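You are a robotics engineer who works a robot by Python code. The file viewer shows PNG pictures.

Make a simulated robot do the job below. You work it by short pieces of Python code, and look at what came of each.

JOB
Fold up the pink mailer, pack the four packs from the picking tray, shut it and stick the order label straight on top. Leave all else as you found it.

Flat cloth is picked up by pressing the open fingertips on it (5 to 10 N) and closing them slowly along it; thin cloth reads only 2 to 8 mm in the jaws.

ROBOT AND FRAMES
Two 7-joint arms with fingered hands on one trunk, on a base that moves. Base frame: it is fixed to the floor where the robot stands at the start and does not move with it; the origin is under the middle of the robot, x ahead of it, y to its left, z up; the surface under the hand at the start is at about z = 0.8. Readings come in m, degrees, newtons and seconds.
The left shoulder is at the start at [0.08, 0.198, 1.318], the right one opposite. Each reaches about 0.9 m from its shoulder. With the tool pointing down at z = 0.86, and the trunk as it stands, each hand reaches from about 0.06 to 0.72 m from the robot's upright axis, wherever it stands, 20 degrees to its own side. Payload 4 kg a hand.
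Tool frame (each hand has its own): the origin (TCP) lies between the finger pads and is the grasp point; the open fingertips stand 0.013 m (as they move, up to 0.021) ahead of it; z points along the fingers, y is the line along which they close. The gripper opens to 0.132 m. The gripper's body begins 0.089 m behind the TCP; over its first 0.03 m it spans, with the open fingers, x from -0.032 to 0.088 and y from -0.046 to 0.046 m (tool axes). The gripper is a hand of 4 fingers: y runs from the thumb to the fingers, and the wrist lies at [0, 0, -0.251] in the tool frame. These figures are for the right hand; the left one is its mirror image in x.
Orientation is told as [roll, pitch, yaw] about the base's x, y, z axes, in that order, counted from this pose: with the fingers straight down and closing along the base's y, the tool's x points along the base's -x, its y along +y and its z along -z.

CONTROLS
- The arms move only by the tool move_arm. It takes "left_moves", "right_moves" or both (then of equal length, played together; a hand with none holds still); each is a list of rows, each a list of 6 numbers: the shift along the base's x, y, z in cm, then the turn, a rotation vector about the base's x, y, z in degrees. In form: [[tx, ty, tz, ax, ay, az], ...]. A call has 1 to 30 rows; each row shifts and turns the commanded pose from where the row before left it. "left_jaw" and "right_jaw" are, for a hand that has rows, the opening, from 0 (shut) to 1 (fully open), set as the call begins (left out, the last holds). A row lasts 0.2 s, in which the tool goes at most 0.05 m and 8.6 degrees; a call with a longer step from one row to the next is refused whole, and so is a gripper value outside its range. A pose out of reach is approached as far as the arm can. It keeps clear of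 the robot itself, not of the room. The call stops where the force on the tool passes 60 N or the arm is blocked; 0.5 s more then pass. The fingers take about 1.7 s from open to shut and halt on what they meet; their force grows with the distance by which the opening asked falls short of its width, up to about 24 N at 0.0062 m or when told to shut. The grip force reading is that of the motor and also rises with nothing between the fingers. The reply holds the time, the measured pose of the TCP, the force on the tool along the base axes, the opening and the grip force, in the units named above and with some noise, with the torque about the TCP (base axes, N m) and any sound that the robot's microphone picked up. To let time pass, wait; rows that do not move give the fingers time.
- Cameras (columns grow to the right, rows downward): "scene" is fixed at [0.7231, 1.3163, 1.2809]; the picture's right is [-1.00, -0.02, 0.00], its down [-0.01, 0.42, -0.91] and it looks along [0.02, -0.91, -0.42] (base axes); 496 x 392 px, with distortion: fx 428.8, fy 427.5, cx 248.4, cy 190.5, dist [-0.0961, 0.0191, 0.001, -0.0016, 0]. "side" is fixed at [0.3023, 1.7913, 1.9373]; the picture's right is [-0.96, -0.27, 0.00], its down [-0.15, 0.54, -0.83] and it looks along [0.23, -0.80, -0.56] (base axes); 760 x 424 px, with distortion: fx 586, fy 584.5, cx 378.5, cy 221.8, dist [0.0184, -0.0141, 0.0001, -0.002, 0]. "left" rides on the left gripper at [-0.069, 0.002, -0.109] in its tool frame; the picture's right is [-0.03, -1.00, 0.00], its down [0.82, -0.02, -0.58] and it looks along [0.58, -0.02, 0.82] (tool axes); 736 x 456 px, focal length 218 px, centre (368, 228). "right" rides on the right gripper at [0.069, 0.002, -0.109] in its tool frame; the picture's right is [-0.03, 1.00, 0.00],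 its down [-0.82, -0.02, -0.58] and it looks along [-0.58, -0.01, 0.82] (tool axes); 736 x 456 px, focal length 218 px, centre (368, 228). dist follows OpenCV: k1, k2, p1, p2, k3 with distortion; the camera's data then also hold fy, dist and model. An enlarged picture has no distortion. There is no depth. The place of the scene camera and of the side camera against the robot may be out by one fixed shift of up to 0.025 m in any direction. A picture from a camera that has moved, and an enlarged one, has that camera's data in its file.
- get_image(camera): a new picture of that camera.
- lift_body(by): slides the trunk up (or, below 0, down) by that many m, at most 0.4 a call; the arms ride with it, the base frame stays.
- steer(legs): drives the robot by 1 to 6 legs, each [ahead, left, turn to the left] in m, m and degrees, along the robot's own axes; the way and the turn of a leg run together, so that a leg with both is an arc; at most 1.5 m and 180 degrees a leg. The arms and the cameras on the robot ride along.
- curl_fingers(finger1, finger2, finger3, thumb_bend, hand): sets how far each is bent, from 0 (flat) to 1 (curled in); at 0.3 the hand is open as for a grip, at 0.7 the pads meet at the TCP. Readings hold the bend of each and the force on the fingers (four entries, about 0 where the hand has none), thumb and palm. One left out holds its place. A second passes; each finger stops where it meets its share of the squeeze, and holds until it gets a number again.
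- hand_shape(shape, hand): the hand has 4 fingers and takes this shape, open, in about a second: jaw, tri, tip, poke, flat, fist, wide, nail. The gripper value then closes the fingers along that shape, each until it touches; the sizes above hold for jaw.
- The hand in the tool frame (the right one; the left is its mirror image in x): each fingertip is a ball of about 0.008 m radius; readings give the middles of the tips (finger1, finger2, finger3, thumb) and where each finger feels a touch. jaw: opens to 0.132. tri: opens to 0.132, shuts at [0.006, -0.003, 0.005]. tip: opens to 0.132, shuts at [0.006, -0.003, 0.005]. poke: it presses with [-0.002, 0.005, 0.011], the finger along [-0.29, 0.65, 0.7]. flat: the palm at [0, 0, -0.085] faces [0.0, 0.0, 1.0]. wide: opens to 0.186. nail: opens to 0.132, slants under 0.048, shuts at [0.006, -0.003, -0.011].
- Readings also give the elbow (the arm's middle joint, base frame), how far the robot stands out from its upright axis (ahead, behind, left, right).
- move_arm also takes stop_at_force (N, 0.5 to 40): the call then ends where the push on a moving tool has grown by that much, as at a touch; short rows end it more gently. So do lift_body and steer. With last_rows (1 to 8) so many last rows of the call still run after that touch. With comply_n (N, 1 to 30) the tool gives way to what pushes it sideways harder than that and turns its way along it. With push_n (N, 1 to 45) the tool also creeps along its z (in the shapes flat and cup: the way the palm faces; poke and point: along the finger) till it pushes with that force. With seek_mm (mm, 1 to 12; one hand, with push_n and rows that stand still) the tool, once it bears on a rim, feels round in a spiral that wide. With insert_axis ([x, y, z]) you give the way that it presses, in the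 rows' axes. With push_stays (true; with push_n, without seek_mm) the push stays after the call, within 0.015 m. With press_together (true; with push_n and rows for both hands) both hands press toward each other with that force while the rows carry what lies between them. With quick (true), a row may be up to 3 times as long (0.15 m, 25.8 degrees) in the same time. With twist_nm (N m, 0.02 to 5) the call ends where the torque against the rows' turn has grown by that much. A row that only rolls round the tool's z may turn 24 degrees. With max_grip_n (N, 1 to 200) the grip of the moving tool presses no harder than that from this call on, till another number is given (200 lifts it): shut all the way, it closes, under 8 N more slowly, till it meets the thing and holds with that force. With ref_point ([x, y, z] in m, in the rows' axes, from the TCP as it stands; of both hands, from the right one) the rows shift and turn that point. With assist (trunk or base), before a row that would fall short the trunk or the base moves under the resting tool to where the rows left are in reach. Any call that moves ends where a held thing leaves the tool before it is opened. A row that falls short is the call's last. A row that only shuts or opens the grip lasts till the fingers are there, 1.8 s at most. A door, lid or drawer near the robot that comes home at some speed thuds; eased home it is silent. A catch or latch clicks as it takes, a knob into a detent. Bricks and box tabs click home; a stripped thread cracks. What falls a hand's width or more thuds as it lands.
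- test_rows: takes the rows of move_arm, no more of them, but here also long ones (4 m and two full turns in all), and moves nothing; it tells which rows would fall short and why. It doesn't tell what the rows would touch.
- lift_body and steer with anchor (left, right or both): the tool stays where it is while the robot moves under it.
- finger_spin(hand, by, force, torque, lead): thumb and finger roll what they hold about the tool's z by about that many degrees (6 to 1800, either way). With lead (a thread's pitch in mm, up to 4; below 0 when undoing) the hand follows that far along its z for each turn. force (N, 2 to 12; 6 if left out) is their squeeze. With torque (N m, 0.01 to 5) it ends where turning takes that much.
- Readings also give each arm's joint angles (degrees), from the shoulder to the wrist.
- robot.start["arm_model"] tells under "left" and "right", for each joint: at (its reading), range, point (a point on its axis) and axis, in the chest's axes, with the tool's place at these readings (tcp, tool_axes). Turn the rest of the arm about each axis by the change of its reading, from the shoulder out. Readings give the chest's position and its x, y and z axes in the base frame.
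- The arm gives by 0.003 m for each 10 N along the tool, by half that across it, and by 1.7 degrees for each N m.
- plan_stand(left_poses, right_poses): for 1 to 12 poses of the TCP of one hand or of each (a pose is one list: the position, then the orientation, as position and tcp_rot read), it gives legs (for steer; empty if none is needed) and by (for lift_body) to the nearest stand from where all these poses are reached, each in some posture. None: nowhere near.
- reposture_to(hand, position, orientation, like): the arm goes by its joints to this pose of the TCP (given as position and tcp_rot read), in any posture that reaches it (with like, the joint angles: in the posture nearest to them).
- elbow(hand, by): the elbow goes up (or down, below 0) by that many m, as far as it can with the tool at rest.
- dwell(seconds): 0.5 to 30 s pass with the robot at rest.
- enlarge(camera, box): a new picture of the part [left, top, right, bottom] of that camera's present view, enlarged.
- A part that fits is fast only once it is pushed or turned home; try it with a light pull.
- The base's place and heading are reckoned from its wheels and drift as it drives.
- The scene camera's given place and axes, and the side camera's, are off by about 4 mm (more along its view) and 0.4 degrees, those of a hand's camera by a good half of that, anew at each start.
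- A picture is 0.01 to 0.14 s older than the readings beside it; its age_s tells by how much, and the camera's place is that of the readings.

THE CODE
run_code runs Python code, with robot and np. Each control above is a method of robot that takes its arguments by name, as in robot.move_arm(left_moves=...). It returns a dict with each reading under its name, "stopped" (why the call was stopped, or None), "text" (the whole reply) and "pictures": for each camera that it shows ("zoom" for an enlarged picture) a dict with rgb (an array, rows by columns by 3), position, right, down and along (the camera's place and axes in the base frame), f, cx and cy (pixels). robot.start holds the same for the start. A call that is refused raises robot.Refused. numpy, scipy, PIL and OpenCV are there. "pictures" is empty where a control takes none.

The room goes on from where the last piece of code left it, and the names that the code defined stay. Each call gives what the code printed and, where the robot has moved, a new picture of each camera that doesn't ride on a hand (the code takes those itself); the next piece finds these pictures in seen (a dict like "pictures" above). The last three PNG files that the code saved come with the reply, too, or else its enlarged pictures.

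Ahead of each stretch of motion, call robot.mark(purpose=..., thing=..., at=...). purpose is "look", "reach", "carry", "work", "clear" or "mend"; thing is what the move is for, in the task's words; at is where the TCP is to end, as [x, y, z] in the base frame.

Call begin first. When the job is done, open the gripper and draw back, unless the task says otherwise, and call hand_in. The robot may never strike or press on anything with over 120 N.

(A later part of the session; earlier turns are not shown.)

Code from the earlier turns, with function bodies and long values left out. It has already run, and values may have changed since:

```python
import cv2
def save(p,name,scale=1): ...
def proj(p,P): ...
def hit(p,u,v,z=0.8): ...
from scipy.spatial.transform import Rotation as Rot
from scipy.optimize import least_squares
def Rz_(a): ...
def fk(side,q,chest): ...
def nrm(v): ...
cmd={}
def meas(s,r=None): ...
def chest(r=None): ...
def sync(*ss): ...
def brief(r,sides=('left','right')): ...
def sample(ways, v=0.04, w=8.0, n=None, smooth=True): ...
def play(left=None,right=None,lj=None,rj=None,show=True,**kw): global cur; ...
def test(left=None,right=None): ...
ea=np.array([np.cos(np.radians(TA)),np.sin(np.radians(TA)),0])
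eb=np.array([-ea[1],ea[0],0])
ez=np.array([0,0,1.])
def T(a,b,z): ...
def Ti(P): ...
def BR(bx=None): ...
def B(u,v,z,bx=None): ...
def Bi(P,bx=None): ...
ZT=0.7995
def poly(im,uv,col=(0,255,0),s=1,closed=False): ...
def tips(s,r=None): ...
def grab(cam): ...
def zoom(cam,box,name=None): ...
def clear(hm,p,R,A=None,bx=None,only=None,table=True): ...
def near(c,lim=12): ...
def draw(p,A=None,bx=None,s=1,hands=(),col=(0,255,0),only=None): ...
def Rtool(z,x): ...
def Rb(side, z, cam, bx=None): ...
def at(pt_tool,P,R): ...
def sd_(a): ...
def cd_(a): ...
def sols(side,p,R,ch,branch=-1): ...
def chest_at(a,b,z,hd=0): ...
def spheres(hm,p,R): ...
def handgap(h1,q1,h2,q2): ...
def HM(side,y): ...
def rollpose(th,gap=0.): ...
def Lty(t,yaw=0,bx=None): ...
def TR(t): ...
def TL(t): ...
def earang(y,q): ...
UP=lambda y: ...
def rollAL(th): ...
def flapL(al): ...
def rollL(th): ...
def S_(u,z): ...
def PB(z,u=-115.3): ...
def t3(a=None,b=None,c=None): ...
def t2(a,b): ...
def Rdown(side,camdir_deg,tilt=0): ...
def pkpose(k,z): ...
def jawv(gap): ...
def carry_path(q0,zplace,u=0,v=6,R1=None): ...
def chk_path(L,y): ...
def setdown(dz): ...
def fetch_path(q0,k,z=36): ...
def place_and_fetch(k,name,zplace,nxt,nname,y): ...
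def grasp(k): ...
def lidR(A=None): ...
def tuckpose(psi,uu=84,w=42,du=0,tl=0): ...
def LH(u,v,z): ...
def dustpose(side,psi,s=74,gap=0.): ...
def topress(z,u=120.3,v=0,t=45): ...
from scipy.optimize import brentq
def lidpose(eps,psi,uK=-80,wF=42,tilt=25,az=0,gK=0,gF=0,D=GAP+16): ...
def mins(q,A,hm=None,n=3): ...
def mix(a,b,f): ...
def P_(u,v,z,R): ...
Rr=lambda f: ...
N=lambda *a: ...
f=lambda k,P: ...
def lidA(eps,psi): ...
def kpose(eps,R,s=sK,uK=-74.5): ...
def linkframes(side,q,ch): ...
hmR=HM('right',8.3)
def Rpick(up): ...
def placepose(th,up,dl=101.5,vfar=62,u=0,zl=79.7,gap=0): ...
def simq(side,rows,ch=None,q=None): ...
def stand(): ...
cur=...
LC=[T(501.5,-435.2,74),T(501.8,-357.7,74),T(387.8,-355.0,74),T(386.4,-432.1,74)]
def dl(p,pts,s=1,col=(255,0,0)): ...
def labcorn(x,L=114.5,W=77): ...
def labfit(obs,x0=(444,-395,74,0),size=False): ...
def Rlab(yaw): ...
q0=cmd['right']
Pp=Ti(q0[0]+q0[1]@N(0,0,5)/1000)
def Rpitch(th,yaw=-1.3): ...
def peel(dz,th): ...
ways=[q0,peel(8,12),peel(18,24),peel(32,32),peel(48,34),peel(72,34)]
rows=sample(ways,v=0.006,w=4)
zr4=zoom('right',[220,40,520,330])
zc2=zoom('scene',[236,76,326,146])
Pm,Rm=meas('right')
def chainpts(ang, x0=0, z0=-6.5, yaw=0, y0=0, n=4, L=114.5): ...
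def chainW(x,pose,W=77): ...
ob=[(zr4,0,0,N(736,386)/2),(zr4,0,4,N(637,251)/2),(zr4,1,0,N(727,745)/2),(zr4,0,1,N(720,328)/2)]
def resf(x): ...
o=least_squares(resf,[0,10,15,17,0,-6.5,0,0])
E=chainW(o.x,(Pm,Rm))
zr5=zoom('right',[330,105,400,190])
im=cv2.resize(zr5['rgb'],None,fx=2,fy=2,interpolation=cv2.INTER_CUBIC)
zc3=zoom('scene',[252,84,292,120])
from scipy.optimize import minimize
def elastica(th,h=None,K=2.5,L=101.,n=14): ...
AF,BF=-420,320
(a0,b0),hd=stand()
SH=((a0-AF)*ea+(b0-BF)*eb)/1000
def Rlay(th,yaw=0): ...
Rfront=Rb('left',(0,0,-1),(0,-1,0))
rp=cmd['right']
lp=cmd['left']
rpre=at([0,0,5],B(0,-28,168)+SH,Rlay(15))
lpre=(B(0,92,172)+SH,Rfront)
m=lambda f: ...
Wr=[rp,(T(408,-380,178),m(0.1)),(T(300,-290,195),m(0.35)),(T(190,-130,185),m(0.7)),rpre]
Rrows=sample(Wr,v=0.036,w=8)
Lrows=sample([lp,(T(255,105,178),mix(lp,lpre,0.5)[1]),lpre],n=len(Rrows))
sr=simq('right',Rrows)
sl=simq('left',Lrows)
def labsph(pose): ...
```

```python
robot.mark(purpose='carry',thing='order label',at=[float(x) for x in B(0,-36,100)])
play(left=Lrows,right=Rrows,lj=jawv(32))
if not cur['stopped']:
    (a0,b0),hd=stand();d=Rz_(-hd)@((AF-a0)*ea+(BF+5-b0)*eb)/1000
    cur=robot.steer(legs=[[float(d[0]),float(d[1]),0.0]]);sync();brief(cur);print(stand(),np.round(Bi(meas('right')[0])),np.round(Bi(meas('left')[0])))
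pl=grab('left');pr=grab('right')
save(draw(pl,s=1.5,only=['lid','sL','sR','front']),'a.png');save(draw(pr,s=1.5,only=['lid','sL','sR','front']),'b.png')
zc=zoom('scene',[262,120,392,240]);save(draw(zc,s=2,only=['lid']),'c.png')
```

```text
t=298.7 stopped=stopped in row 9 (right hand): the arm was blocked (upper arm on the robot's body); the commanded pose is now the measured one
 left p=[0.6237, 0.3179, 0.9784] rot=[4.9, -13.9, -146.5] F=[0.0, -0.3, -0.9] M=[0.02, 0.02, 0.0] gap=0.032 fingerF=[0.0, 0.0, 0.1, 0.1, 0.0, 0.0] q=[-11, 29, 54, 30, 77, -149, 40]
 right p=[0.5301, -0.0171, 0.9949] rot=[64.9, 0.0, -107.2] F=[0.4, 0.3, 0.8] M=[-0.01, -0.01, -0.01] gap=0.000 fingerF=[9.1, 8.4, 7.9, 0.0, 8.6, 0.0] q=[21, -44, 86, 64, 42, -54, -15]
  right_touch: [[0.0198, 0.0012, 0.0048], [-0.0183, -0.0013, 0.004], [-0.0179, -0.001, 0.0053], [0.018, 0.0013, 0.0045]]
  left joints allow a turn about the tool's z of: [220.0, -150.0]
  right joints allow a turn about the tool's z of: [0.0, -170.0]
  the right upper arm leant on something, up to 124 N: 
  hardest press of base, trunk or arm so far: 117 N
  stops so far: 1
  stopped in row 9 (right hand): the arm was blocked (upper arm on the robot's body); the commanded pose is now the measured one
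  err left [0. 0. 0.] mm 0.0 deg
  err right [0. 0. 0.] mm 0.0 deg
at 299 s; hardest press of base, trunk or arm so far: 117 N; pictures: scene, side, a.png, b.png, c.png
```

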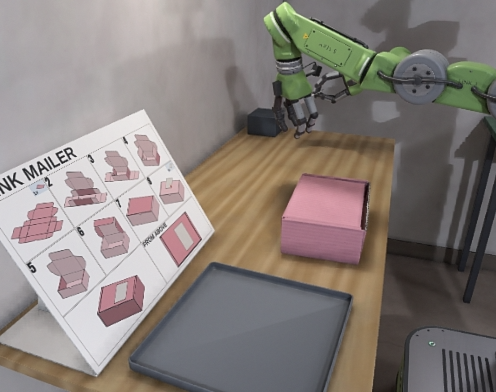

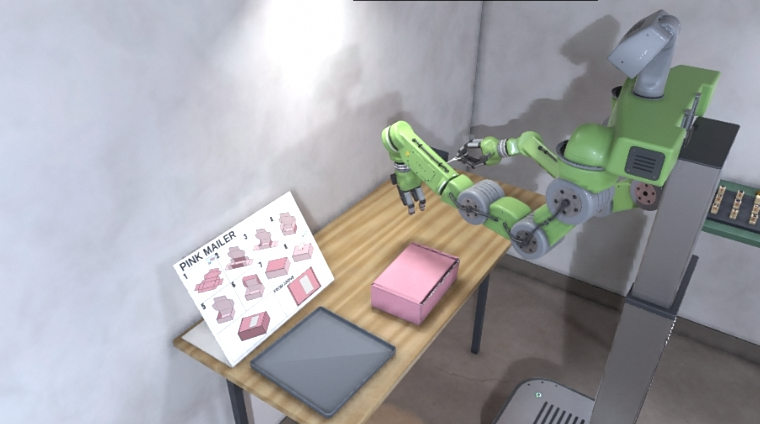

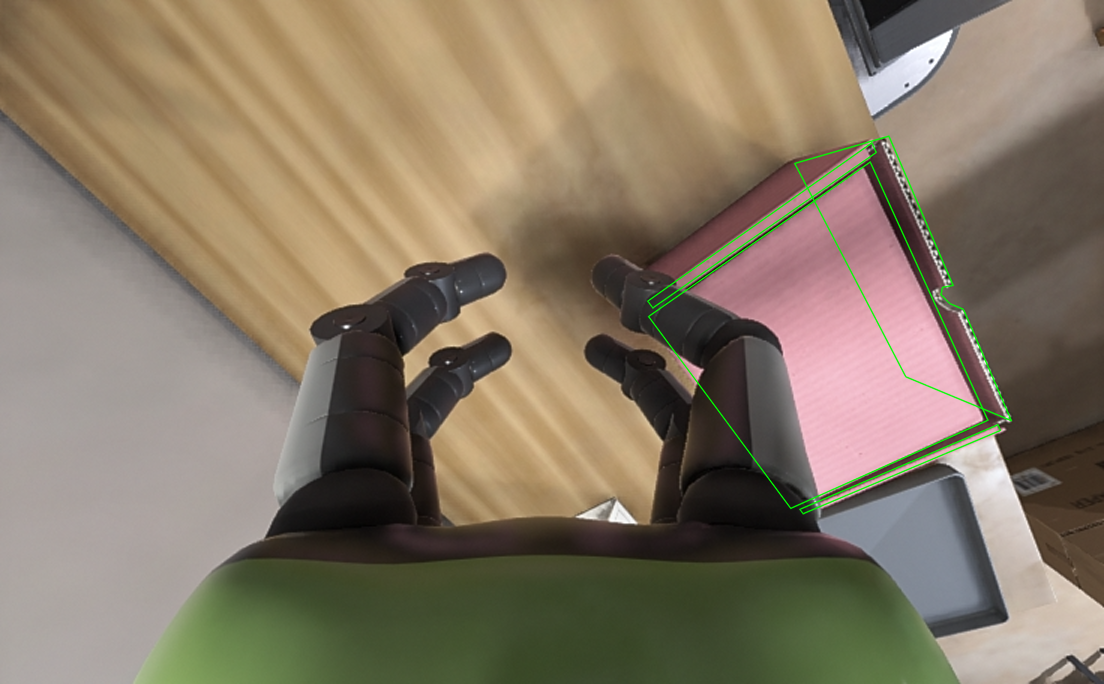

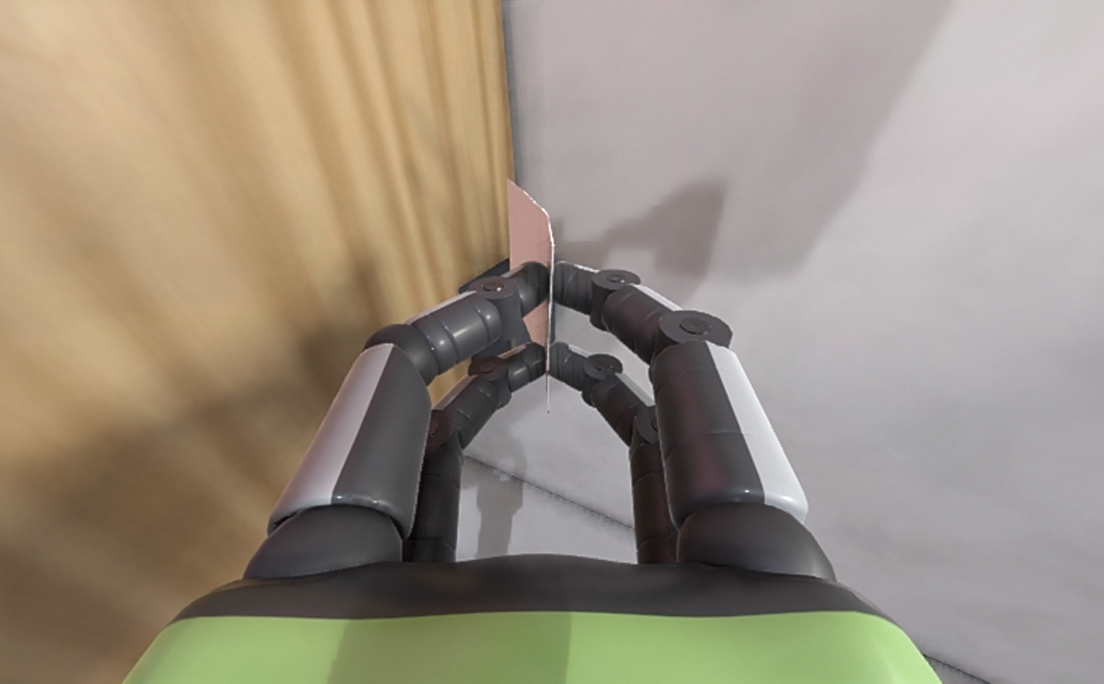

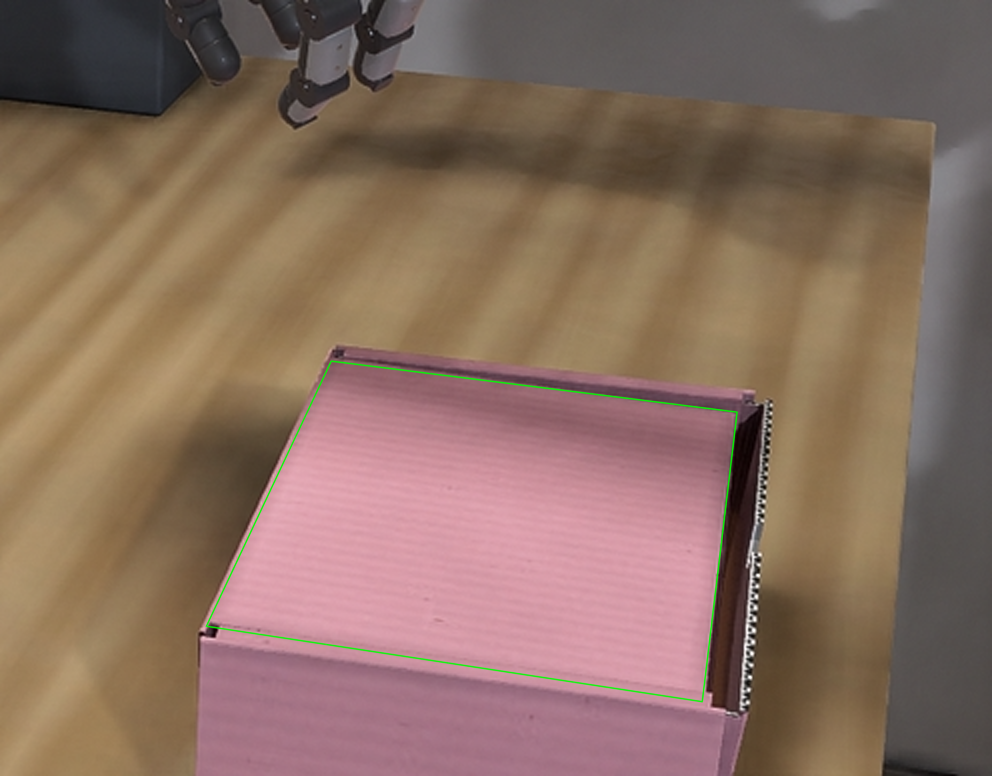

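```python
print(cur['text'])
ch=chest()
def bodygap(side,q,ch=None):
    ch=ch or chest();pts=(fk(side,q,ch)[2]-ch[0])@ch[1]
    return [round(1000*(np.hypot(max(0,pts[k][0]+0.10),max(0,abs(pts[k][1])-0.08))-0.085)) for k in(2,3)],np.round(pts[2]*1000),np.round(pts[3]*1000)
print('now',bodygap('right',N(*cur['right_joint angles'])))
for q,e in sr: print(np.round(q[:4]).astype(int),bodygap('right',q))
zs=zoom('side',[540,100,740,270]);save(zs,'a.png',2)
```

```text
time_s: 298.7
left_position: [0.6237, 0.3179, 0.9784]
left_tcp_rot: [4.9, -13.9, -146.5]
left_wrist_force: [0.0, -0.3, -0.9]
left_moment: [0.02, 0.02, 0.0]
left_finger_gap: 0.0316
left_finger_force: 0.0
left_shape: wide
left_bend: [0.6, 0.6, 0.6, 0.6]
left_finger forces: [0.0, 0.0, 0.1, 0.1, 0.0, 0.0]
left_fingertips: [[-0.0181, 0.0241, 0.0053], [0.0187, 0.0248, 0.0049], [0.0179, -0.0239, 0.0066], [-0.0177, -0.0239, 0.0043]]
left_joint angles: [-10.6, 28.6, 53.8, 29.6, 77.0, -149.1, 39.8]
left_elbow: [0.399, 0.5126, 1.1431]
right_position: [0.5301, -0.0171, 0.9949]
right_tcp_rot: [64.9, 0.0, -107.2]
right_wrist_force: [0.4, 0.3, 0.8]
right_moment: [-0.01, -0.01, -0.01]
right_finger_gap: 0.0002
right_finger_force: 10.3
right_shape: wide
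right_bend: [0.71, 0.71, 0.71, 0.7]
right_finger forces: [9.1, 8.4, 7.9, 0.0, 8.6, 0.0]
right_fingertips: [[0.0178, 0.0063, 0.0055], [-0.0182, 0.0054, 0.0049], [-0.0179, -0.0068, 0.0059], [0.0196, -0.0053, 0.0049]]
right_touch: [[0.0198, 0.0012, 0.0048], [-0.0183, -0.0013, 0.004], [-0.0179, -0.001, 0.0053], [0.018, 0.0013, 0.0045]]
right_joint angles: [21.0, -44.0, 85.8, 64.2, 41.8, -53.9, -15.1]
right_elbow: [0.0751, 0.2424, 1.0556]
left joints allow a turn about the tool's z of: [220.0, -150.0]
right joints allow a turn about the tool's z of: [0.0, -170.0]
the right upper arm leant on something, up to 124 N
trunk travel left (down, up): [-0.686, 0.154]
robot x, y, heading: [0.0429, 0.4715, -18.0]
stands out: [0.676, 0.275, 0.276, 0.371]
chest position: [0.0434, 0.467, 1.2769]
chest axes: [[0.9515, -0.3075, -0.0021], [0.3075, 0.9515, 0.0004], [0.0018, -0.001, 1.0]]
hardest press of base, trunk or arm so far: 117 N
stops so far: 1
stopped in row 9 (right hand): the arm was blocked (upper arm on the robot's body); the commanded pose is now the measured one
now ([19, 151], array([ -30., -156., -121.]), array([  99., -206., -222.]))
[28 17 59 22] ([178, 350], array([ 122., -221., -160.]), array([ 274., -302., -167.]))
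[28  6 67 27] ([148, 319], array([  95., -207., -167.]), array([ 247., -286., -180.]))
[27 -6 75 34] ([112, 282], array([  63., -190., -167.]), array([ 215., -268., -192.]))
[ 26 -18  82  41] ([77, 243], array([  31., -175., -159.]), array([ 181., -249., -201.]))
[ 25 -29  87  48] ([48, 207], array([   4., -164., -146.]), array([ 150., -231., -207.]))
[ 23 -40  89  55] ([26, 173], array([ -20., -157., -129.]), array([ 119., -215., -211.]))
[ 20 -50  91  63] ([10, 138], array([ -41., -154., -109.]), array([  87., -201., -212.]))
[ 17 -59  91  70] ([3, 107], array([ -59., -157.,  -87.]), array([  56., -191., -211.]))
[ 12 -65  88  78] ([7, 82], array([ -70., -168.,  -71.]), array([  27., -188., -211.]))
[  5 -64  79  87] ([23, 69], array([ -72., -185.,  -73.]), array([   6., -192., -226.]))
[ -3 -65  75  91] ([44, 68], array([ -73., -206.,  -71.]), array([  -8., -203., -230.]))
[-12 -65  73  92] ([67, 78], array([ -70., -229.,  -71.]), array([ -12., -217., -232.]))
[-21 -62  70  93] ([91, 93], array([ -60., -251.,  -79.]), array([  -6., -231., -240.]))
[-30 -57  66  92] ([111, 107], array([ -44., -268.,  -91.]), array([  10., -237., -251.]))
[-37 -51  64  89] ([126, 117], array([ -26., -277., -105.]), array([  31., -234., -261.]))
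at 299 s; hardest press of base, trunk or arm so far: 117 N; pictures: a.png
```

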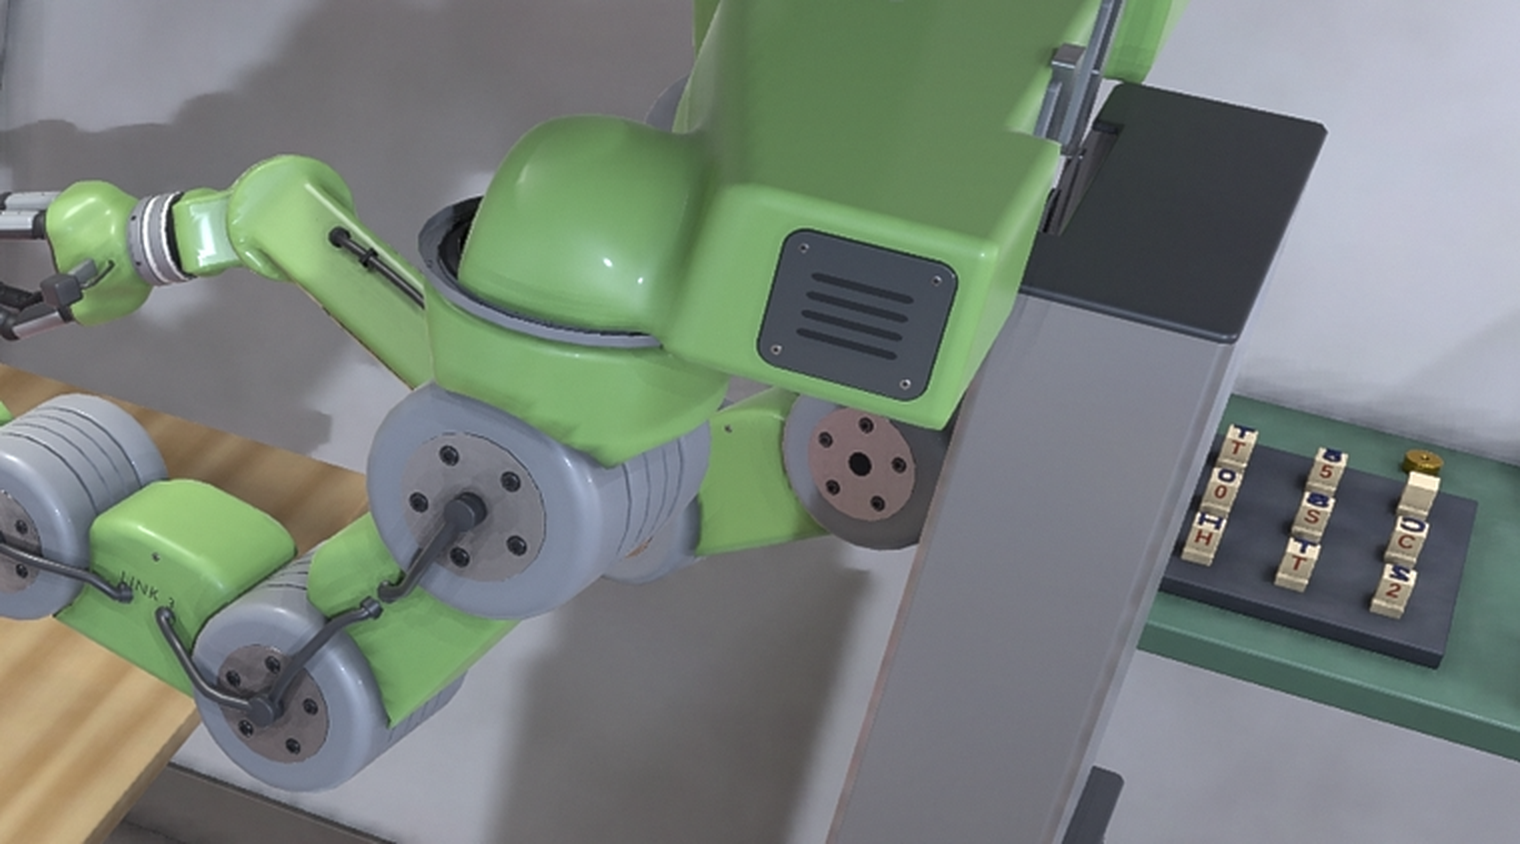

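```python
sync();rp=cmd['right'];lp=cmd['left']
AF,BF=-440,320
(a0,b0),hd=stand();SH=((a0-AF)*ea+(b0-BF)*eb)/1000
rpre=at([0,0,5],B(0,-28,168)+SH,Rlay(15));lpre=(B(0,80,178)+SH,Rfront)
print(np.round(Ti(rp[0])),np.round(Ti(rpre[0])),np.round(Ti(lp[0])),np.round(Ti(lpre[0])))
m=lambda f:mix(rp,rpre,f)[1]
Wr=[rp,(T(285,-205,192),m(0.15)),(T(280,-140,186),m(0.35)),(T(232,-70,178),m(0.65)),(T(198,-15,172),m(0.85)),rpre]
Rrows=sample(Wr,v=0.026,w=8)
Lrows=sample([lp,(T(275,100,185),mix(lp,lpre,0.6)[1],0.006),(*lpre,0.02)],n=len(Rrows))
sr=simq('right',Rrows);sl=simq('left',Lrows)
def armpts(side,q,ch=None):
    pts=fk(side,q,ch or chest())[2];return np.vstack([np.linspace(pts[i],pts[i+1],8) for i in(1,2,3,4,5)])
def rim(side,q,ch=None):
    ch=ch or chest();P,R,pts,axs=fk(side,q,ch);c=(pts[2]-ch[0])@ch[1]*1000;ax=axs[2]@ch[1];e1=nrm(np.cross(ax,ez));e2=np.cross(ax,e1)
    X=np.array([c+s*50*ax+62*(cd_(t)*e1+sd_(t)*e2) for s in(1,-1) for t in range(0,360,10)])
    return round(float(np.hypot(np.maximum(0,X[:,0]+70),np.maximum(0,abs(X[:,1])-80)).min()))
print('now',bodygap('right',N(*cur['right_joint angles']))[0],rim('right',N(*cur['right_joint angles'])))
for rq,(q,e),l,(q2,e2) in zip(Rrows,sr,Lrows,sl):
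    W,r=spheres(HM('left',24),*l);Lb=labsph(rq);dlab=(np.linalg.norm(W[:,None]-Lb,axis=-1)*1000-r[:,None]).min()
    aa=np.linalg.norm(armpts('right',q)[:,None]-armpts('left',q2),axis=-1).min()*1000
    print(np.round(Ti(rq[0])),np.round(q).astype(int),bodygap('right',q)[0],rim('right',q),'|',np.round(q2).astype(int),'%.4f'%e2,handgap(HM('left',24),l,hmR,rq)[0],'lab %.0f arms %.0f'%(dlab,aa))
r=test(left=Lrows,right=Rrows)
```

```text
[ 260. -240.  195.] [189.  33. 169.] [249. 108. 179.] [301.  38. 178.]
now [19, 151] 8
[ 279. -219.  193.] [ 17 -41  84  61  37 -50 -12] [29, 161] 22 | [ -11   31   51   30   76 -150   36] 0.0000 206 lab 247 arms 383
[ 286. -198.  191.] [ 13 -40  84  61  32 -46 -10] [34, 160] 31 | [ -11   33   48   30   76 -151   32] 0.0000 188 lab 224 arms 386
[ 286. -172.  189.] [  9 -42  84  61  27 -43  -5] [36, 153] 42 | [ -12   35   46   31   75 -151   29] 0.0000 166 lab 197 arms 366
[ 282. -146.  187.] [  4 -45  84  63  20 -40   0] [40, 144] 55 | [ -12   37   43   32   74 -152   25] 0.0000 146 lab 168 arms 346
[ 272. -123.  184.] [  0 -48  84  65  13 -37   6] [44, 133] 67 | [ -13   39   41   33   73 -152   21] 0.0000 132 lab 143 arms 325
[ 257. -102.  182.] [ -3 -52  84  68   6 -35  12] [49, 119] 77 | [ -14   40   38   34   71 -152   17] 0.0000 124 lab 122 arms 304
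[240. -82. 179.] [ -8 -56  83  72  -3 -33  20] [58, 108] 87 | [ -15   42   36   35   70 -152   13] 0.0000 109 lab 104 arms 285
[226. -61. 177.] [-12 -58  81  75 -12 -33  30] [69, 103] 97 | [ -16   44   32   37   68 -152    9] 0.0000 92 lab 82 arms 265
[210. -40. 174.] [-18 -58  78  78 -22 -34  41] [82, 101] 108 | [ -17   47   28   38   66 -150    5] 0.0000 76 lab 57 arms 246
[199. -17. 172.] [-23 -57  75  81 -30 -37  51] [96, 104] 117 | [ -19   51   22   39   62 -147   -1] 0.0000 65 lab 39 arms 227
[192.   7. 171.] [-29 -55  72  81 -36 -41  59] [108, 110] 125 | [ -20   55   16   39   58 -143   -6] 0.0000 66 lab 42 arms 208
[189.  33. 169.] [-34 -51  70  80 -41 -45  66] [119, 117] 132 | [ -22   60   10   38   53 -138  -13] 0.0000 72 lab 42 arms 194
every row is in reach
left fingertips at the last pose, as now bent (base frame): [[0.629, 0.216, 0.973], [0.664, 0.206, 0.973], [0.676, 0.253, 0.972], [0.642, 0.262, 0.973]]
right fingertips at the last pose, as now bent (base frame): [[0.555, 0.28, 0.975], [0.545, 0.245, 0.973], [0.542, 0.246, 0.962], [0.552, 0.282, 0.964]]
at 299 s; hardest press of base, trunk or arm so far: 117 N; pictures: scene, side
```

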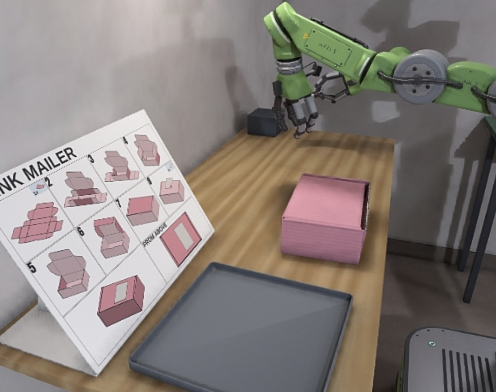

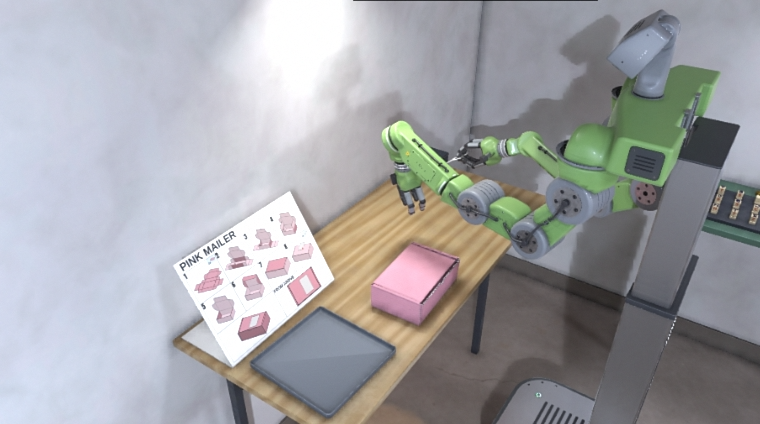

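```python
robot.mark(purpose='mend',thing='order label (free the arm from the column)',at=[float(x) for x in Rrows[2][0]])
play(left=Lrows[:3],right=Rrows[:3])
qn=N(*cur['right_joint angles']);print(bodygap('right',qn)[0],rim('right',qn),cur['chest position'],cur['robot x, y, heading'])
sr=simq('right',Rrows[3:]);print([rim('right',q) for q,e in sr],[int(q[1]) for q,e in sr])
```

```text
t=299.8 stopped=stopped in row 3 (right hand): the arm was blocked (arm near the robot's body); the commanded pose is now the measured one
 left p=[0.6316, 0.3143, 0.9813] rot=[4.8, -11.7, -154.2] F=[-0.6, -0.5, 0.1] M=[0.0, -0.02, 0.0] gap=0.032 fingerF=[0.0, 0.0, 0.0, 0.0, 0.0, 0.0] q=[-11, 33, 53, 25, 74, -148, 31]
 right p=[0.5639, 0.0112, 0.9912] rot=[66.3, 0.0, -107.0] F=[0.1, -0.9, 0.8] M=[-0.02, 0.02, 0.03] gap=0.000 fingerF=[9.1, 8.4, 7.7, 0.0, 8.7, 0.0] q=[14, -40, 82, 64, 33, -49, -9]
  right_touch: [[0.0188, 0.0006, 0.0049], [-0.0182, -0.0009, 0.004], [-0.0181, -0.0009, 0.005], [0.018, 0.0011, 0.0055]]
  left joints allow a turn about the tool's z of: [210.0, -150.0]
  right joints allow a turn about the tool's z of: [0.0, -170.0]
  the right upper arm leant on something, up to 48 N: 
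  hardest press of base, trunk or arm so far: 117 N
  stops so far: 2
  stopped in row 3 (right hand): the arm was blocked (arm near the robot's body); the commanded pose is now the measured one
  err left [0. 0. 0.] mm 0.0 deg
  err right [0. 0. 0.] mm 0.0 deg
[33, 159] 29 [0.0442, 0.4667, 1.273] [0.0429, 0.4715, -18.0]
[55, 67, 77, 87, 97, 108, 117, 125, 132] [-43, -46, -50, -54, -56, -57, -56, -54, -50]
at 300 s; hardest press of base, trunk or arm so far: 117 N; pictures: scene, side
```

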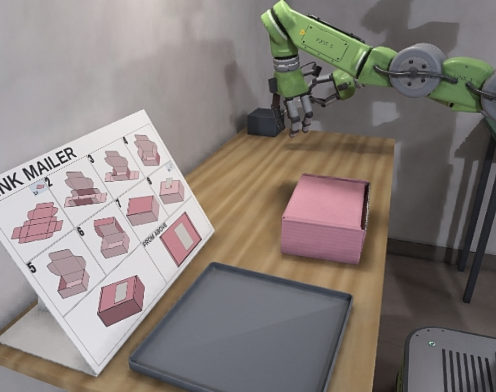

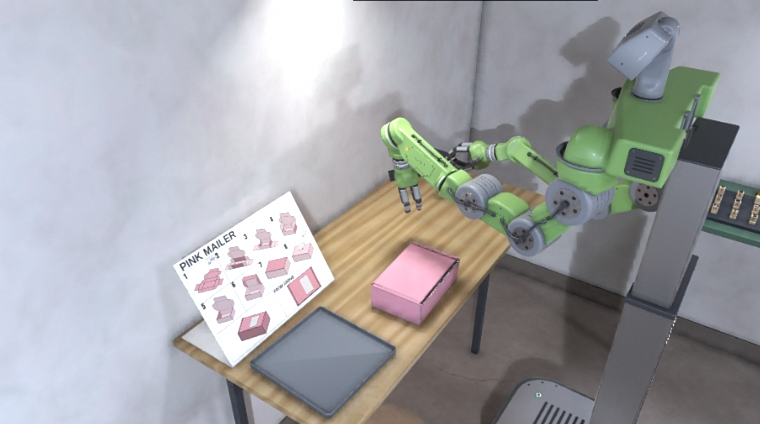

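```python
zs=zoom('side',[540,60,760,300]);ch=chest()
im=cv2.resize(zs['rgb'],None,fx=2,fy=2,interpolation=cv2.INTER_CUBIC)
for sd in ('left','right'):
    q=N(*cur[sd+'_joint angles']);P,R,pts,axs=fk(sd,q,ch)
    for k in (1,2,3):
        e1=nrm(np.cross(axs[k],ez));e2=np.cross(axs[k],e1)
        for s in (1,-1):
            poly(im,proj(zs,np.array([pts[k]+(s*50*axs[k]+55*(cd_(t)*e1+sd_(t)*e2))/1000 for t in range(0,361,15)])),(255,0,0) if sd=='right' else (0,0,255),2)
save(im,'a.png');print(im.shape)
pl=grab('left');save(pl,'b.png',1.5)
print(cur['text'][-700:])
```

```text
(844, 1520, 3)
, 82.3, 63.7, 33.3, -49.0, -8.7]
right_elbow: [0.0837, 0.2384, 1.0457]
left joints allow a turn about the tool's z of: [210.0, -150.0]
right joints allow a turn about the tool's z of: [0.0, -170.0]
the right upper arm leant on something, up to 48 N
trunk travel left (down, up): [-0.683, 0.157]
robot x, y, heading: [0.0429, 0.4715, -18.0]
stands out: [0.687, 0.275, 0.277, 0.332]
chest position: [0.0442, 0.4667, 1.273]
chest axes: [[0.9516, -0.3075, -0.0022], [0.3075, 0.9516, 0.0007], [0.0019, -0.0013, 1.0]]
hardest press of base, trunk or arm so far: 117 N
stops so far: 2
stopped in row 3 (right hand): the arm was blocked (arm near the robot's body); the commanded pose is now the measured one
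at 300 s; hardest press of base, trunk or arm so far: 117 N; pictures: a.png, b.png
```

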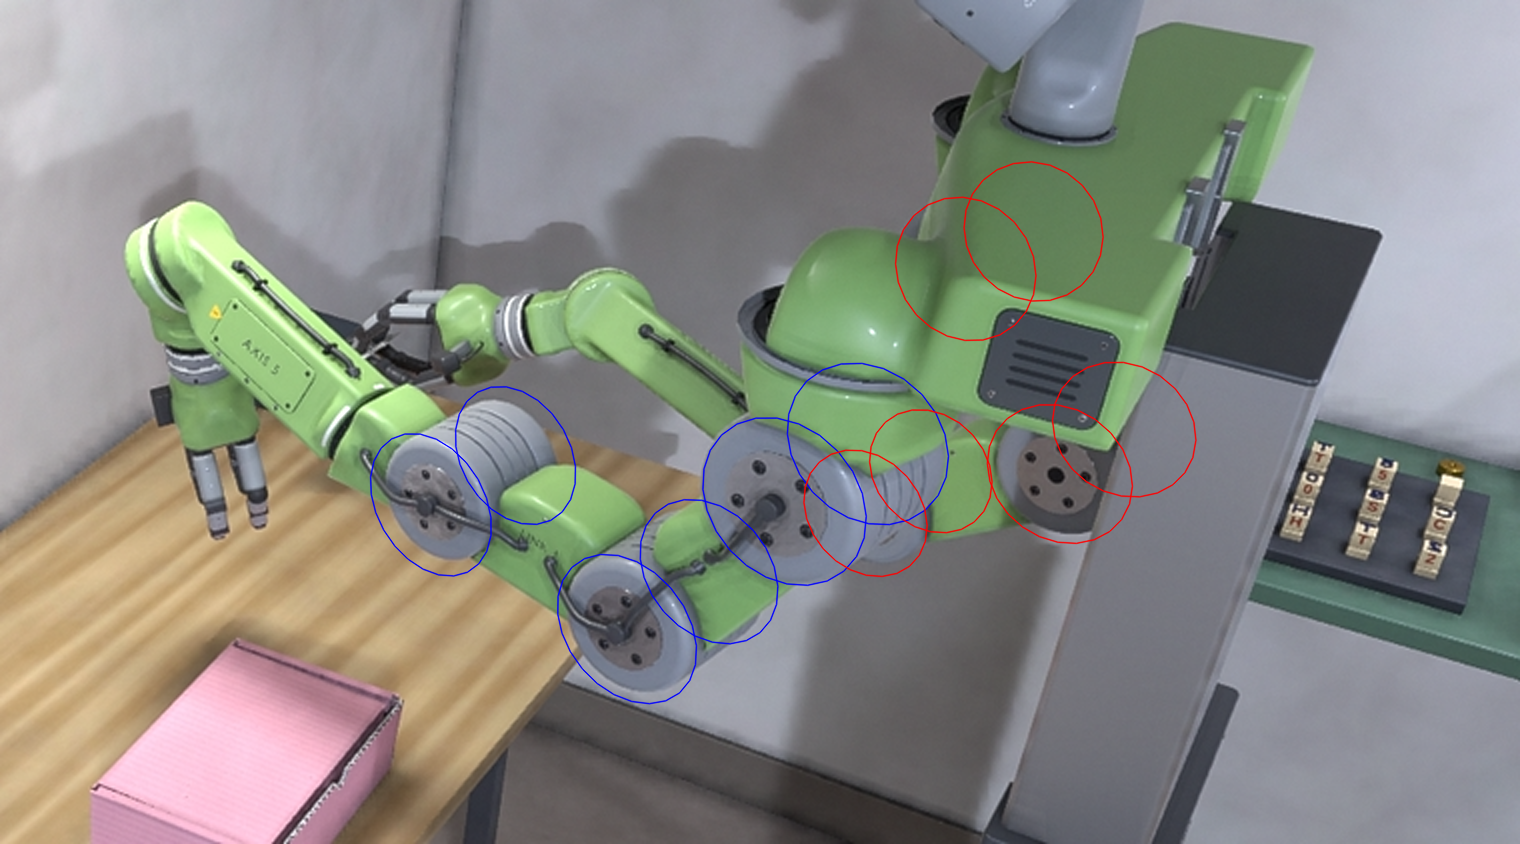

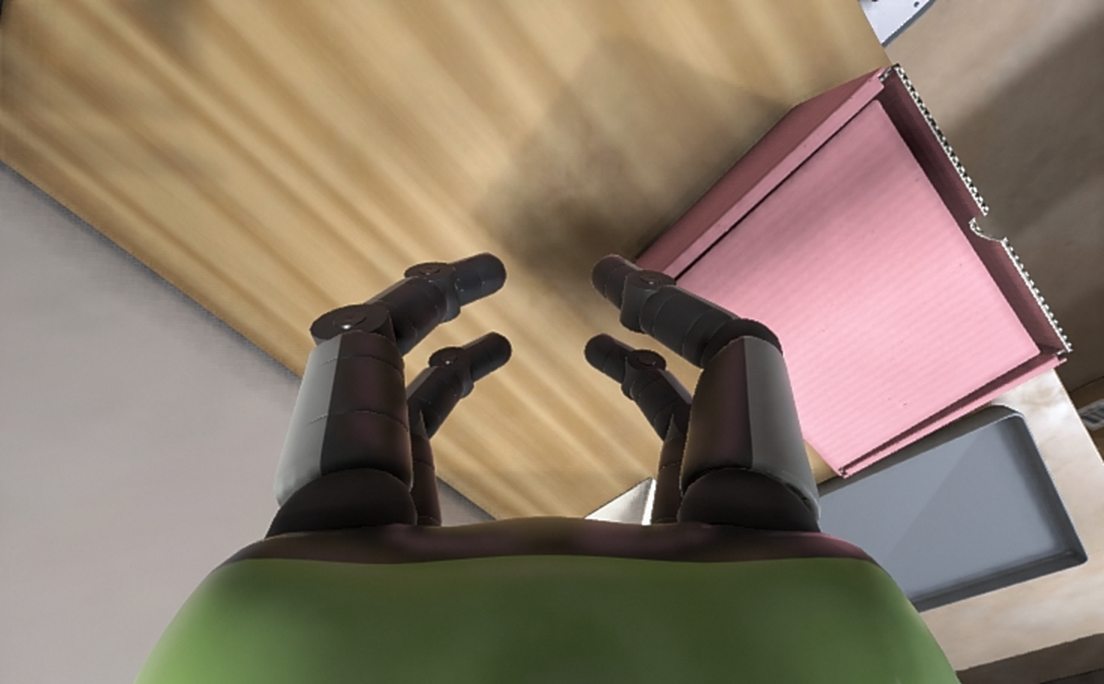

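```python
cs=[(1235,203),(1382,233),(1316,385),(1160,350)]
def colpts(z): return np.array([(hit(zs,u/2,v/2,z)-ch[0])@ch[1]*1000 for u,v in cs])
zt=brentq(lambda z:colpts(z)[:,1].mean(),1.0,1.6);print(zt,np.round(colpts(zt)))
CP=colpts(zt);xf=CP[[0,3],0].mean();yw=abs(CP[:,1]).mean();print(xf,yw)
def rim(side,q,ch=None,R_=53,hl=50):
    ch=ch or chest();P,R,pts,axs=fk(side,q,ch);c=(pts[2]-ch[0])@ch[1]*1000;ax=axs[2]@ch[1];e1=nrm(np.cross(ax,ez));e2=np.cross(ax,e1)
    X=np.array([c+s*hl*ax+R_*(cd_(t)*e1+sd_(t)*e2) for s in(1,0.5,0,-.5,-1) for t in range(0,360,10)])
    dx=X[:,0]-xf;dy=abs(X[:,1])-yw;d=np.where((dx<0)&(dy<0),np.maximum(dx,dy),np.hypot(np.maximum(dx,0),np.maximum(dy,0)))
    return round(float(d.min()))
for nm,q in (('contact',[21,-44,85.8,64.2,41.8,-53.9,-15.1]),('now',cur['right_joint angles']),('start',robot.start['right_joint angles'])): print(nm,q,rim('right',N(*q)))
print([rim('right',q) for q,e in sr])
r=test(right=Rrows[3:],left=Lrows[3:])
```

```text
1.3755585158826948 [[ -73. -124.  102.]
 [-160. -126.  102.]
 [-160.  122.  102.]
 [ -78.  128.  102.]]
-75.00352470087655 125.017448097767
contact [21, -44, 85.8, 64.2, 41.8, -53.9, -15.1] 4
now [13.9, -40.1, 82.3, 63.7, 33.3, -49.0, -8.7] 9
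start [-7.8, -56.4, 93.1, 81.4, 105.8, 163.9, 23.6] 44
[11, 22, 32, 43, 55, 66, 78, 88, 97]
every row is in reach
left fingertips at the last pose, as now bent (base frame): [[0.628, 0.218, 0.972], [0.663, 0.208, 0.972], [0.676, 0.255, 0.971], [0.641, 0.264, 0.972]]
right fingertips at the last pose, as now bent (base frame): [[0.555, 0.279, 0.974], [0.545, 0.245, 0.972], [0.542, 0.245, 0.96], [0.552, 0.281, 0.962]]
at 300 s; hardest press of base, trunk or arm so far: 117 N; pictures: scene, side
```

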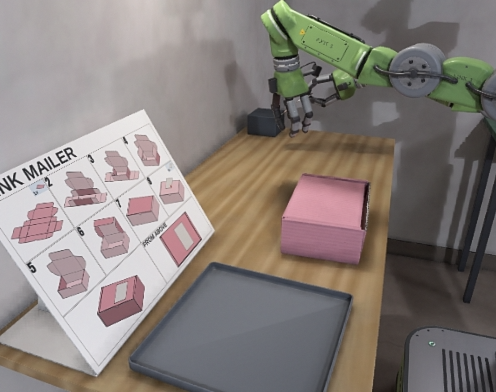

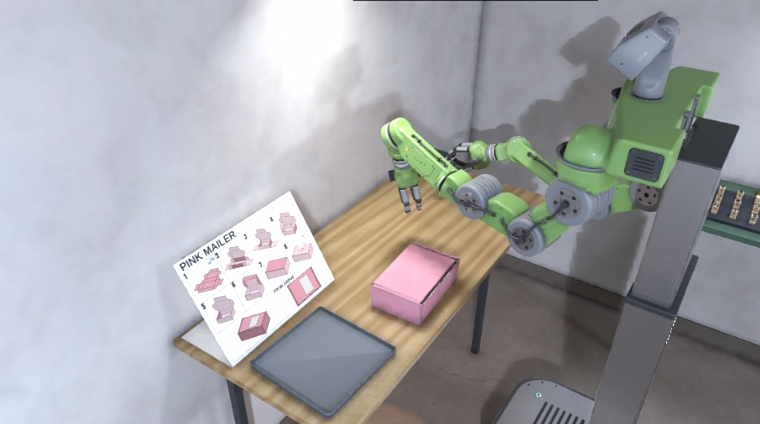

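```python
def ikfix(side,p,R,ch,q0,j,val):
    q=np.array(q0,float);q[j]=val;idx=[i for i in range(7) if i!=j]
    for k in range(60):
        P,Rc,pts,axs=fk(side,q,ch);e=np.r_[p-P,0.3*Rot.from_matrix(R@Rc.T).as_rotvec()]
        if np.linalg.norm(e)<1e-5: break
        J=np.vstack([np.cross(axs,P-pts).T,0.3*axs.T])[:,idx];q[idx]+=np.clip(np.degrees(np.linalg.solve(J.T@J+1e-6*np.eye(6),J.T@e)),-8,8)
    return q
qn=N(*cur['right_joint angles']);P0,R0=fk('right',qn,ch)[:2];q=qn
for q3 in (82,75,65,55,45,35,25,15):
    q=ikfix('right',P0,R0,ch,q,2,q3);pts=fk('right',q,ch)[2]
    s2=simq('right',Rrows[3:],q=q)
    print(np.round(q).astype(int),'elbow z %.3f'%pts[3][2],np.round(Ti(pts[3])),'gap',rim('right',q),'path gaps',[rim('right',x) for x,e in s2],np.round(s2[-1][0]).astype(int))
print(cur['right_elbow'])
```

```text
[ 14 -40  82  64  33 -49  -9] elbow z 1.043 [-242. -129.  244.] gap 10 path gaps [11, 22, 32, 43, 55, 66, 78, 88, 97] [-34 -51  68  82 -40 -46  65]
[ 14 -36  75  70  33 -52  -6] elbow z 1.029 [-239. -130.  229.] gap 17 path gaps [11, 22, 32, 43, 55, 66, 78, 88, 97] [-34 -47  62  87 -37 -48  63]
[ 14 -31  65  78  33 -56  -4] elbow z 1.010 [-235. -131.  210.] gap 30 path gaps [17, 22, 32, 43, 55, 66, 78, 88, 97] [-34 -42  53  93 -34 -50  61]
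[ 14 -25  55  86  34 -60  -1] elbow z 0.993 [-229. -133.  194.] gap 44 path gaps [30, 28, 32, 43, 55, 66, 78, 88, 97] [-34 -36  44  99 -32 -52  58]
[ 14 -19  45  93  34 -63   1] elbow z 0.979 [-224. -134.  179.] gap 59 path gaps [44, 39, 37, 43, 55, 66, 78, 88, 97] [-34 -31  35 105 -29 -54  57]
[ 14 -14  35 100  34 -66   3] elbow z 0.966 [-219. -135.  167.] gap 75 path gaps [60, 53, 47, 47, 55, 66, 78, 88, 97] [-34 -26  26 111 -28 -56  55]
[ 14  -8  25 106  35 -69   4] elbow z 0.956 [-215. -136.  157.] gap 91 path gaps [76, 67, 60, 56, 59, 67, 78, 88, 97] [-34 -21  17 117 -26 -57  54]
[ 14  -3  15 112  35 -71   5] elbow z 0.949 [-211. -137.  149.] gap 107 path gaps [91, 83, 73, 67, 66, 70, 78, 88, 97] [-34 -16   8 122 -25 -58  54]
[0.0837, 0.2384, 1.0457]
at 300 s; hardest press of base, trunk or arm so far: 117 N; pictures: none, as the robot has not moved
```

```python
robot.mark(purpose='mend',thing='order label (lower the elbow, clear of the column)',at=[float(x) for x in meas('right')[0]])
cur=robot.elbow(hand='right',by=-0.075);brief(cur,['right']);sync()
qn=N(*cur['right_joint angles']);print('gap',rim('right',qn),cur['right_elbow'])
rp=cmd['right'];lp=cmd['left'];print(np.round(Ti(rp[0])))
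m=lambda f:mix(rp,rpre,f)[1]
Wr=[rp,(T(282,-140,186),m(0.25)),(T(236,-70,178),m(0.6)),(T(200,-15,172),m(0.85)),rpre]
Rrows=sample(Wr,v=0.026,w=8)
Lrows=sample([lp,(T(275,100,185),mix(lp,lpre,0.5)[1],0.004),(*lpre,0.018)],n=len(Rrows))
sr=simq('right',Rrows);sl=simq('left',Lrows)
for rq,(q,e),l,(q2,e2) in zip(Rrows,sr,Lrows,sl):
    W,r=spheres(HM('left',24),*l);Lb=labsph(rq);dlab=(np.linalg.norm(W[:,None]-Lb,axis=-1)*1000-r[:,None]).min()
    aa=np.linalg.norm(armpts('right',q)[:,None]-armpts('left',q2),axis=-1).min()*1000
    print(np.round(Ti(rq[0])),np.round(q).astype(int),rim('right',q),'|',np.round(q2).astype(int),rim('left',q2),handgap(HM('left',24),l,hmR,rq)[0],'lab %.0f arms %.0f'%(dlab,aa))
r=test(left=Lrows,right=Rrows)
```

```text
t=301.0 stopped=None
 right p=[0.5639, 0.0112, 0.9912] rot=[66.2, 0.0, -107.0] F=[0.7, 0.5, 0.8] M=[0.0, 0.02, 0.02] gap=0.000 fingerF=[9.5, 8.1, 8.1, 0.0, 9.5, 0.0] q=[14, -40, 82, 64, 33, -49, -9]
  right_touch: [[0.019, 0.0009, 0.0051], [-0.0181, -0.001, 0.0036], [-0.0182, -0.001, 0.0047], [0.0179, 0.0018, 0.0057]]
  hardest press of base, trunk or arm so far: 117 N
  stops so far: 2
gap 9 [0.0837, 0.2384, 1.0457]
[ 283. -203.  192.]
[ 286. -178.  190.] [ 10 -41  82  64  28 -46  -5] 1 | [ -12   34   50   26   73 -148   28] 185 169 lab 202 arms 370
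[ 285. -154.  187.] [  6 -42  82  65  22 -43   0] 7 | [ -12   36   49   26   72 -149   25] 188 151 lab 177 arms 351
[ 279. -132.  185.] [  2 -45  82  66  16 -40   4] 17 | [ -13   37   47   27   71 -149   22] 190 136 lab 154 arms 337
[ 267. -112.  183.] [ -1 -48  82  69  10 -38   9] 27 | [ -13   38   45   28   71 -150   19] 193 126 lab 134 arms 317
[253. -93. 181.] [ -5 -52  81  72   3 -36  16] 37 | [ -14   40   43   29   70 -150   16] 195 119 lab 116 arms 299
[238. -73. 178.] [ -9 -54  80  75  -5 -35  23] 47 | [ -14   41   40   30   69 -150   13] 197 104 lab 98 arms 282
[224. -54. 176.] [-14 -56  78  78 -14 -35  32] 58 | [ -15   43   38   32   67 -150    9] 199 89 lab 77 arms 264
[210. -34. 174.] [-19 -57  75  81 -22 -36  42] 69 | [ -17   45   33   33   64 -148    4] 203 74 lab 54 arms 247
[199. -13. 172.] [-24 -56  72  83 -30 -39  51] 79 | [ -18   49   28   34   61 -146   -1] 208 63 lab 37 arms 227
[193.   9. 170.] [-29 -53  70  83 -35 -42  59] 89 | [ -20   53   21   35   57 -142   -7] 213 64 lab 41 arms 209
[189.  33. 169.] [-34 -51  68  83 -40 -46  65] 97 | [ -22   59   14   35   52 -138  -13] 219 72 lab 42 arms 195
every row is in reach
left fingertips at the last pose, as now bent (base frame): [[0.628, 0.218, 0.973], [0.662, 0.208, 0.973], [0.675, 0.255, 0.972], [0.64, 0.264, 0.973]]
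right fingertips at the last pose, as now bent (base frame): [[0.555, 0.279, 0.973], [0.545, 0.244, 0.972], [0.542, 0.245, 0.96], [0.552, 0.28, 0.963]]
at 301 s; hardest press of base, trunk or arm so far: 117 N; pictures: scene, side
```

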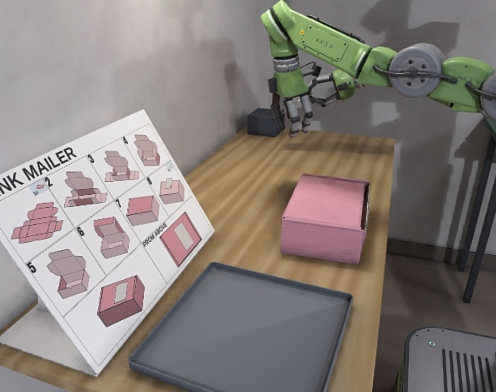

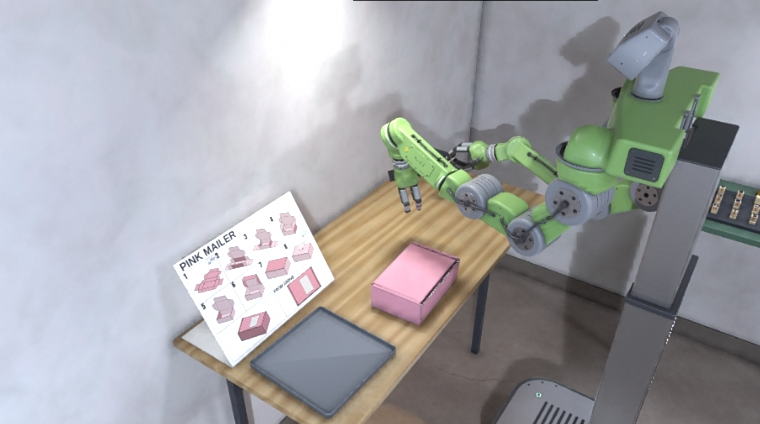

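```python
print(cur['text'][-420:])
Wr=[rp,(T(318,-200,188),m(0.05)),(T(342,-170,184),m(0.15)),(T(330,-115,181),m(0.3)),(T(280,-68,178),m(0.55)),(T(218,-22,173),m(0.85)),rpre]
Rrows=sample(Wr,v=0.027,w=8)
Lrows=sample([lp,(T(272,104,185),mix(lp,lpre,0.6)[1],0.0017),(*lpre,0.016)],n=len(Rrows))
sr=simq('right',Rrows);sl=simq('left',Lrows)
for rq,(q,e),l,(q2,e2) in zip(Rrows,sr,Lrows,sl):
    W,r=spheres(HM('left',24),*l);Lb=labsph(rq);dlab=(np.linalg.norm(W[:,None]-Lb,axis=-1)*1000-r[:,None]).min()
    aa=np.linalg.norm(armpts('right',q)[:,None]-armpts('left',q2),axis=-1).min()*1000
    print(np.round(Ti(rq[0])),np.round(q).astype(int),rim('right',q),'|',np.round(Ti(l[0])),np.round(q2).astype(int),handgap(HM('left',24),l,hmR,rq)[0],'lab %.0f arms %.0f'%(dlab,aa))
r=test(left=Lrows,right=Rrows)
```

```text
angles: [13.9, -40.1, 82.3, 63.8, 33.3, -49.0, -8.7]
right_elbow: [0.0837, 0.2384, 1.0457]
trunk travel left (down, up): [-0.683, 0.157]
robot x, y, heading: [0.0429, 0.4715, -18.0]
stands out: [0.687, 0.275, 0.277, 0.332]
chest position: [0.0446, 0.4668, 1.273]
chest axes: [[0.9516, -0.3075, -0.0024], [0.3075, 0.9516, 0.0005], [0.0022, -0.0012, 1.0]]
hardest press of base, trunk or arm so far: 117 N
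stops so far: 2
[ 310. -202.  189.] [ 13 -33  80  58  32 -47  -8] 24 | [259. 107. 183.] [ -12   34   51   26   73 -148   28] 184 lab 228 arms 381
[ 333. -189.  186.] [ 10 -28  78  53  28 -45  -6] 34 | [261. 107. 183.] [ -12   35   50   26   73 -149   26] 162 lab 219 arms 362
[ 342. -166.  184.] [  7 -26  78  52  23 -42  -2] 34 | [262. 107. 184.] [ -12   35   49   27   72 -150   24] 137 lab 200 arms 339
[ 337. -141.  182.] [  3 -29  78  53  17 -40   3] 28 | [264. 107. 184.] [ -13   36   48   28   72 -150   21] 113 lab 175 arms 318
[ 330. -115.  181.] [ -1 -31  79  55  11 -39   9] 29 | [265. 107. 185.] [ -13   37   46   28   71 -151   19] 91 lab 149 arms 298
[316. -95. 180.] [ -4 -35  79  58   5 -37  14] 34 | [267. 106. 185.] [ -14   37   45   29   71 -151   16] 82 lab 126 arms 288
[294. -78. 179.] [ -7 -41  80  62   0 -36  19] 42 | [269. 105. 185.] [ -14   38   44   30   70 -152   14] 87 lab 105 arms 281
[272. -62. 177.] [-10 -45  79  67  -7 -35  25] 50 | [271. 105. 185.] [ -15   39   42   31   69 -152   11] 84 lab 88 arms 268
[249. -48. 176.] [-14 -50  78  72 -14 -35  32] 58 | [273. 102. 185.] [ -15   40   40   33   68 -152    8] 75 lab 75 arms 256
[228. -33. 174.] [-18 -53  76  76 -21 -35  40] 67 | [278.  93. 184.] [ -16   42   36   34   66 -151    4] 66 lab 55 arms 242
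[212. -14. 172.] [-23 -54  73  80 -29 -37  49] 77 | [285.  77. 182.] [ -18   47   30   35   62 -148   -1] 52 lab 32 arms 224
[199.   8. 171.] [-28 -53  71  82 -35 -41  58] 87 | [293.  58. 180.] [ -20   52   22   36   58 -144   -6] 56 lab 36 arms 207
[189.  33. 169.] [-34 -51  69  82 -40 -46  65] 97 | [301.  38. 178.] [ -22   59   14   35   52 -138  -13] 72 lab 42 arms 195
every row is in reach
left fingertips at the last pose, as now bent (base frame): [[0.628, 0.217, 0.973], [0.662, 0.208, 0.973], [0.675, 0.254, 0.972], [0.64, 0.264, 0.973]]
right fingertips at the last pose, as now bent (base frame): [[0.555, 0.279, 0.973], [0.545, 0.244, 0.972], [0.542, 0.245, 0.96], [0.552, 0.28, 0.963]]
at 301 s; hardest press of base, trunk or arm so far: 117 N; pictures: scene, side
```

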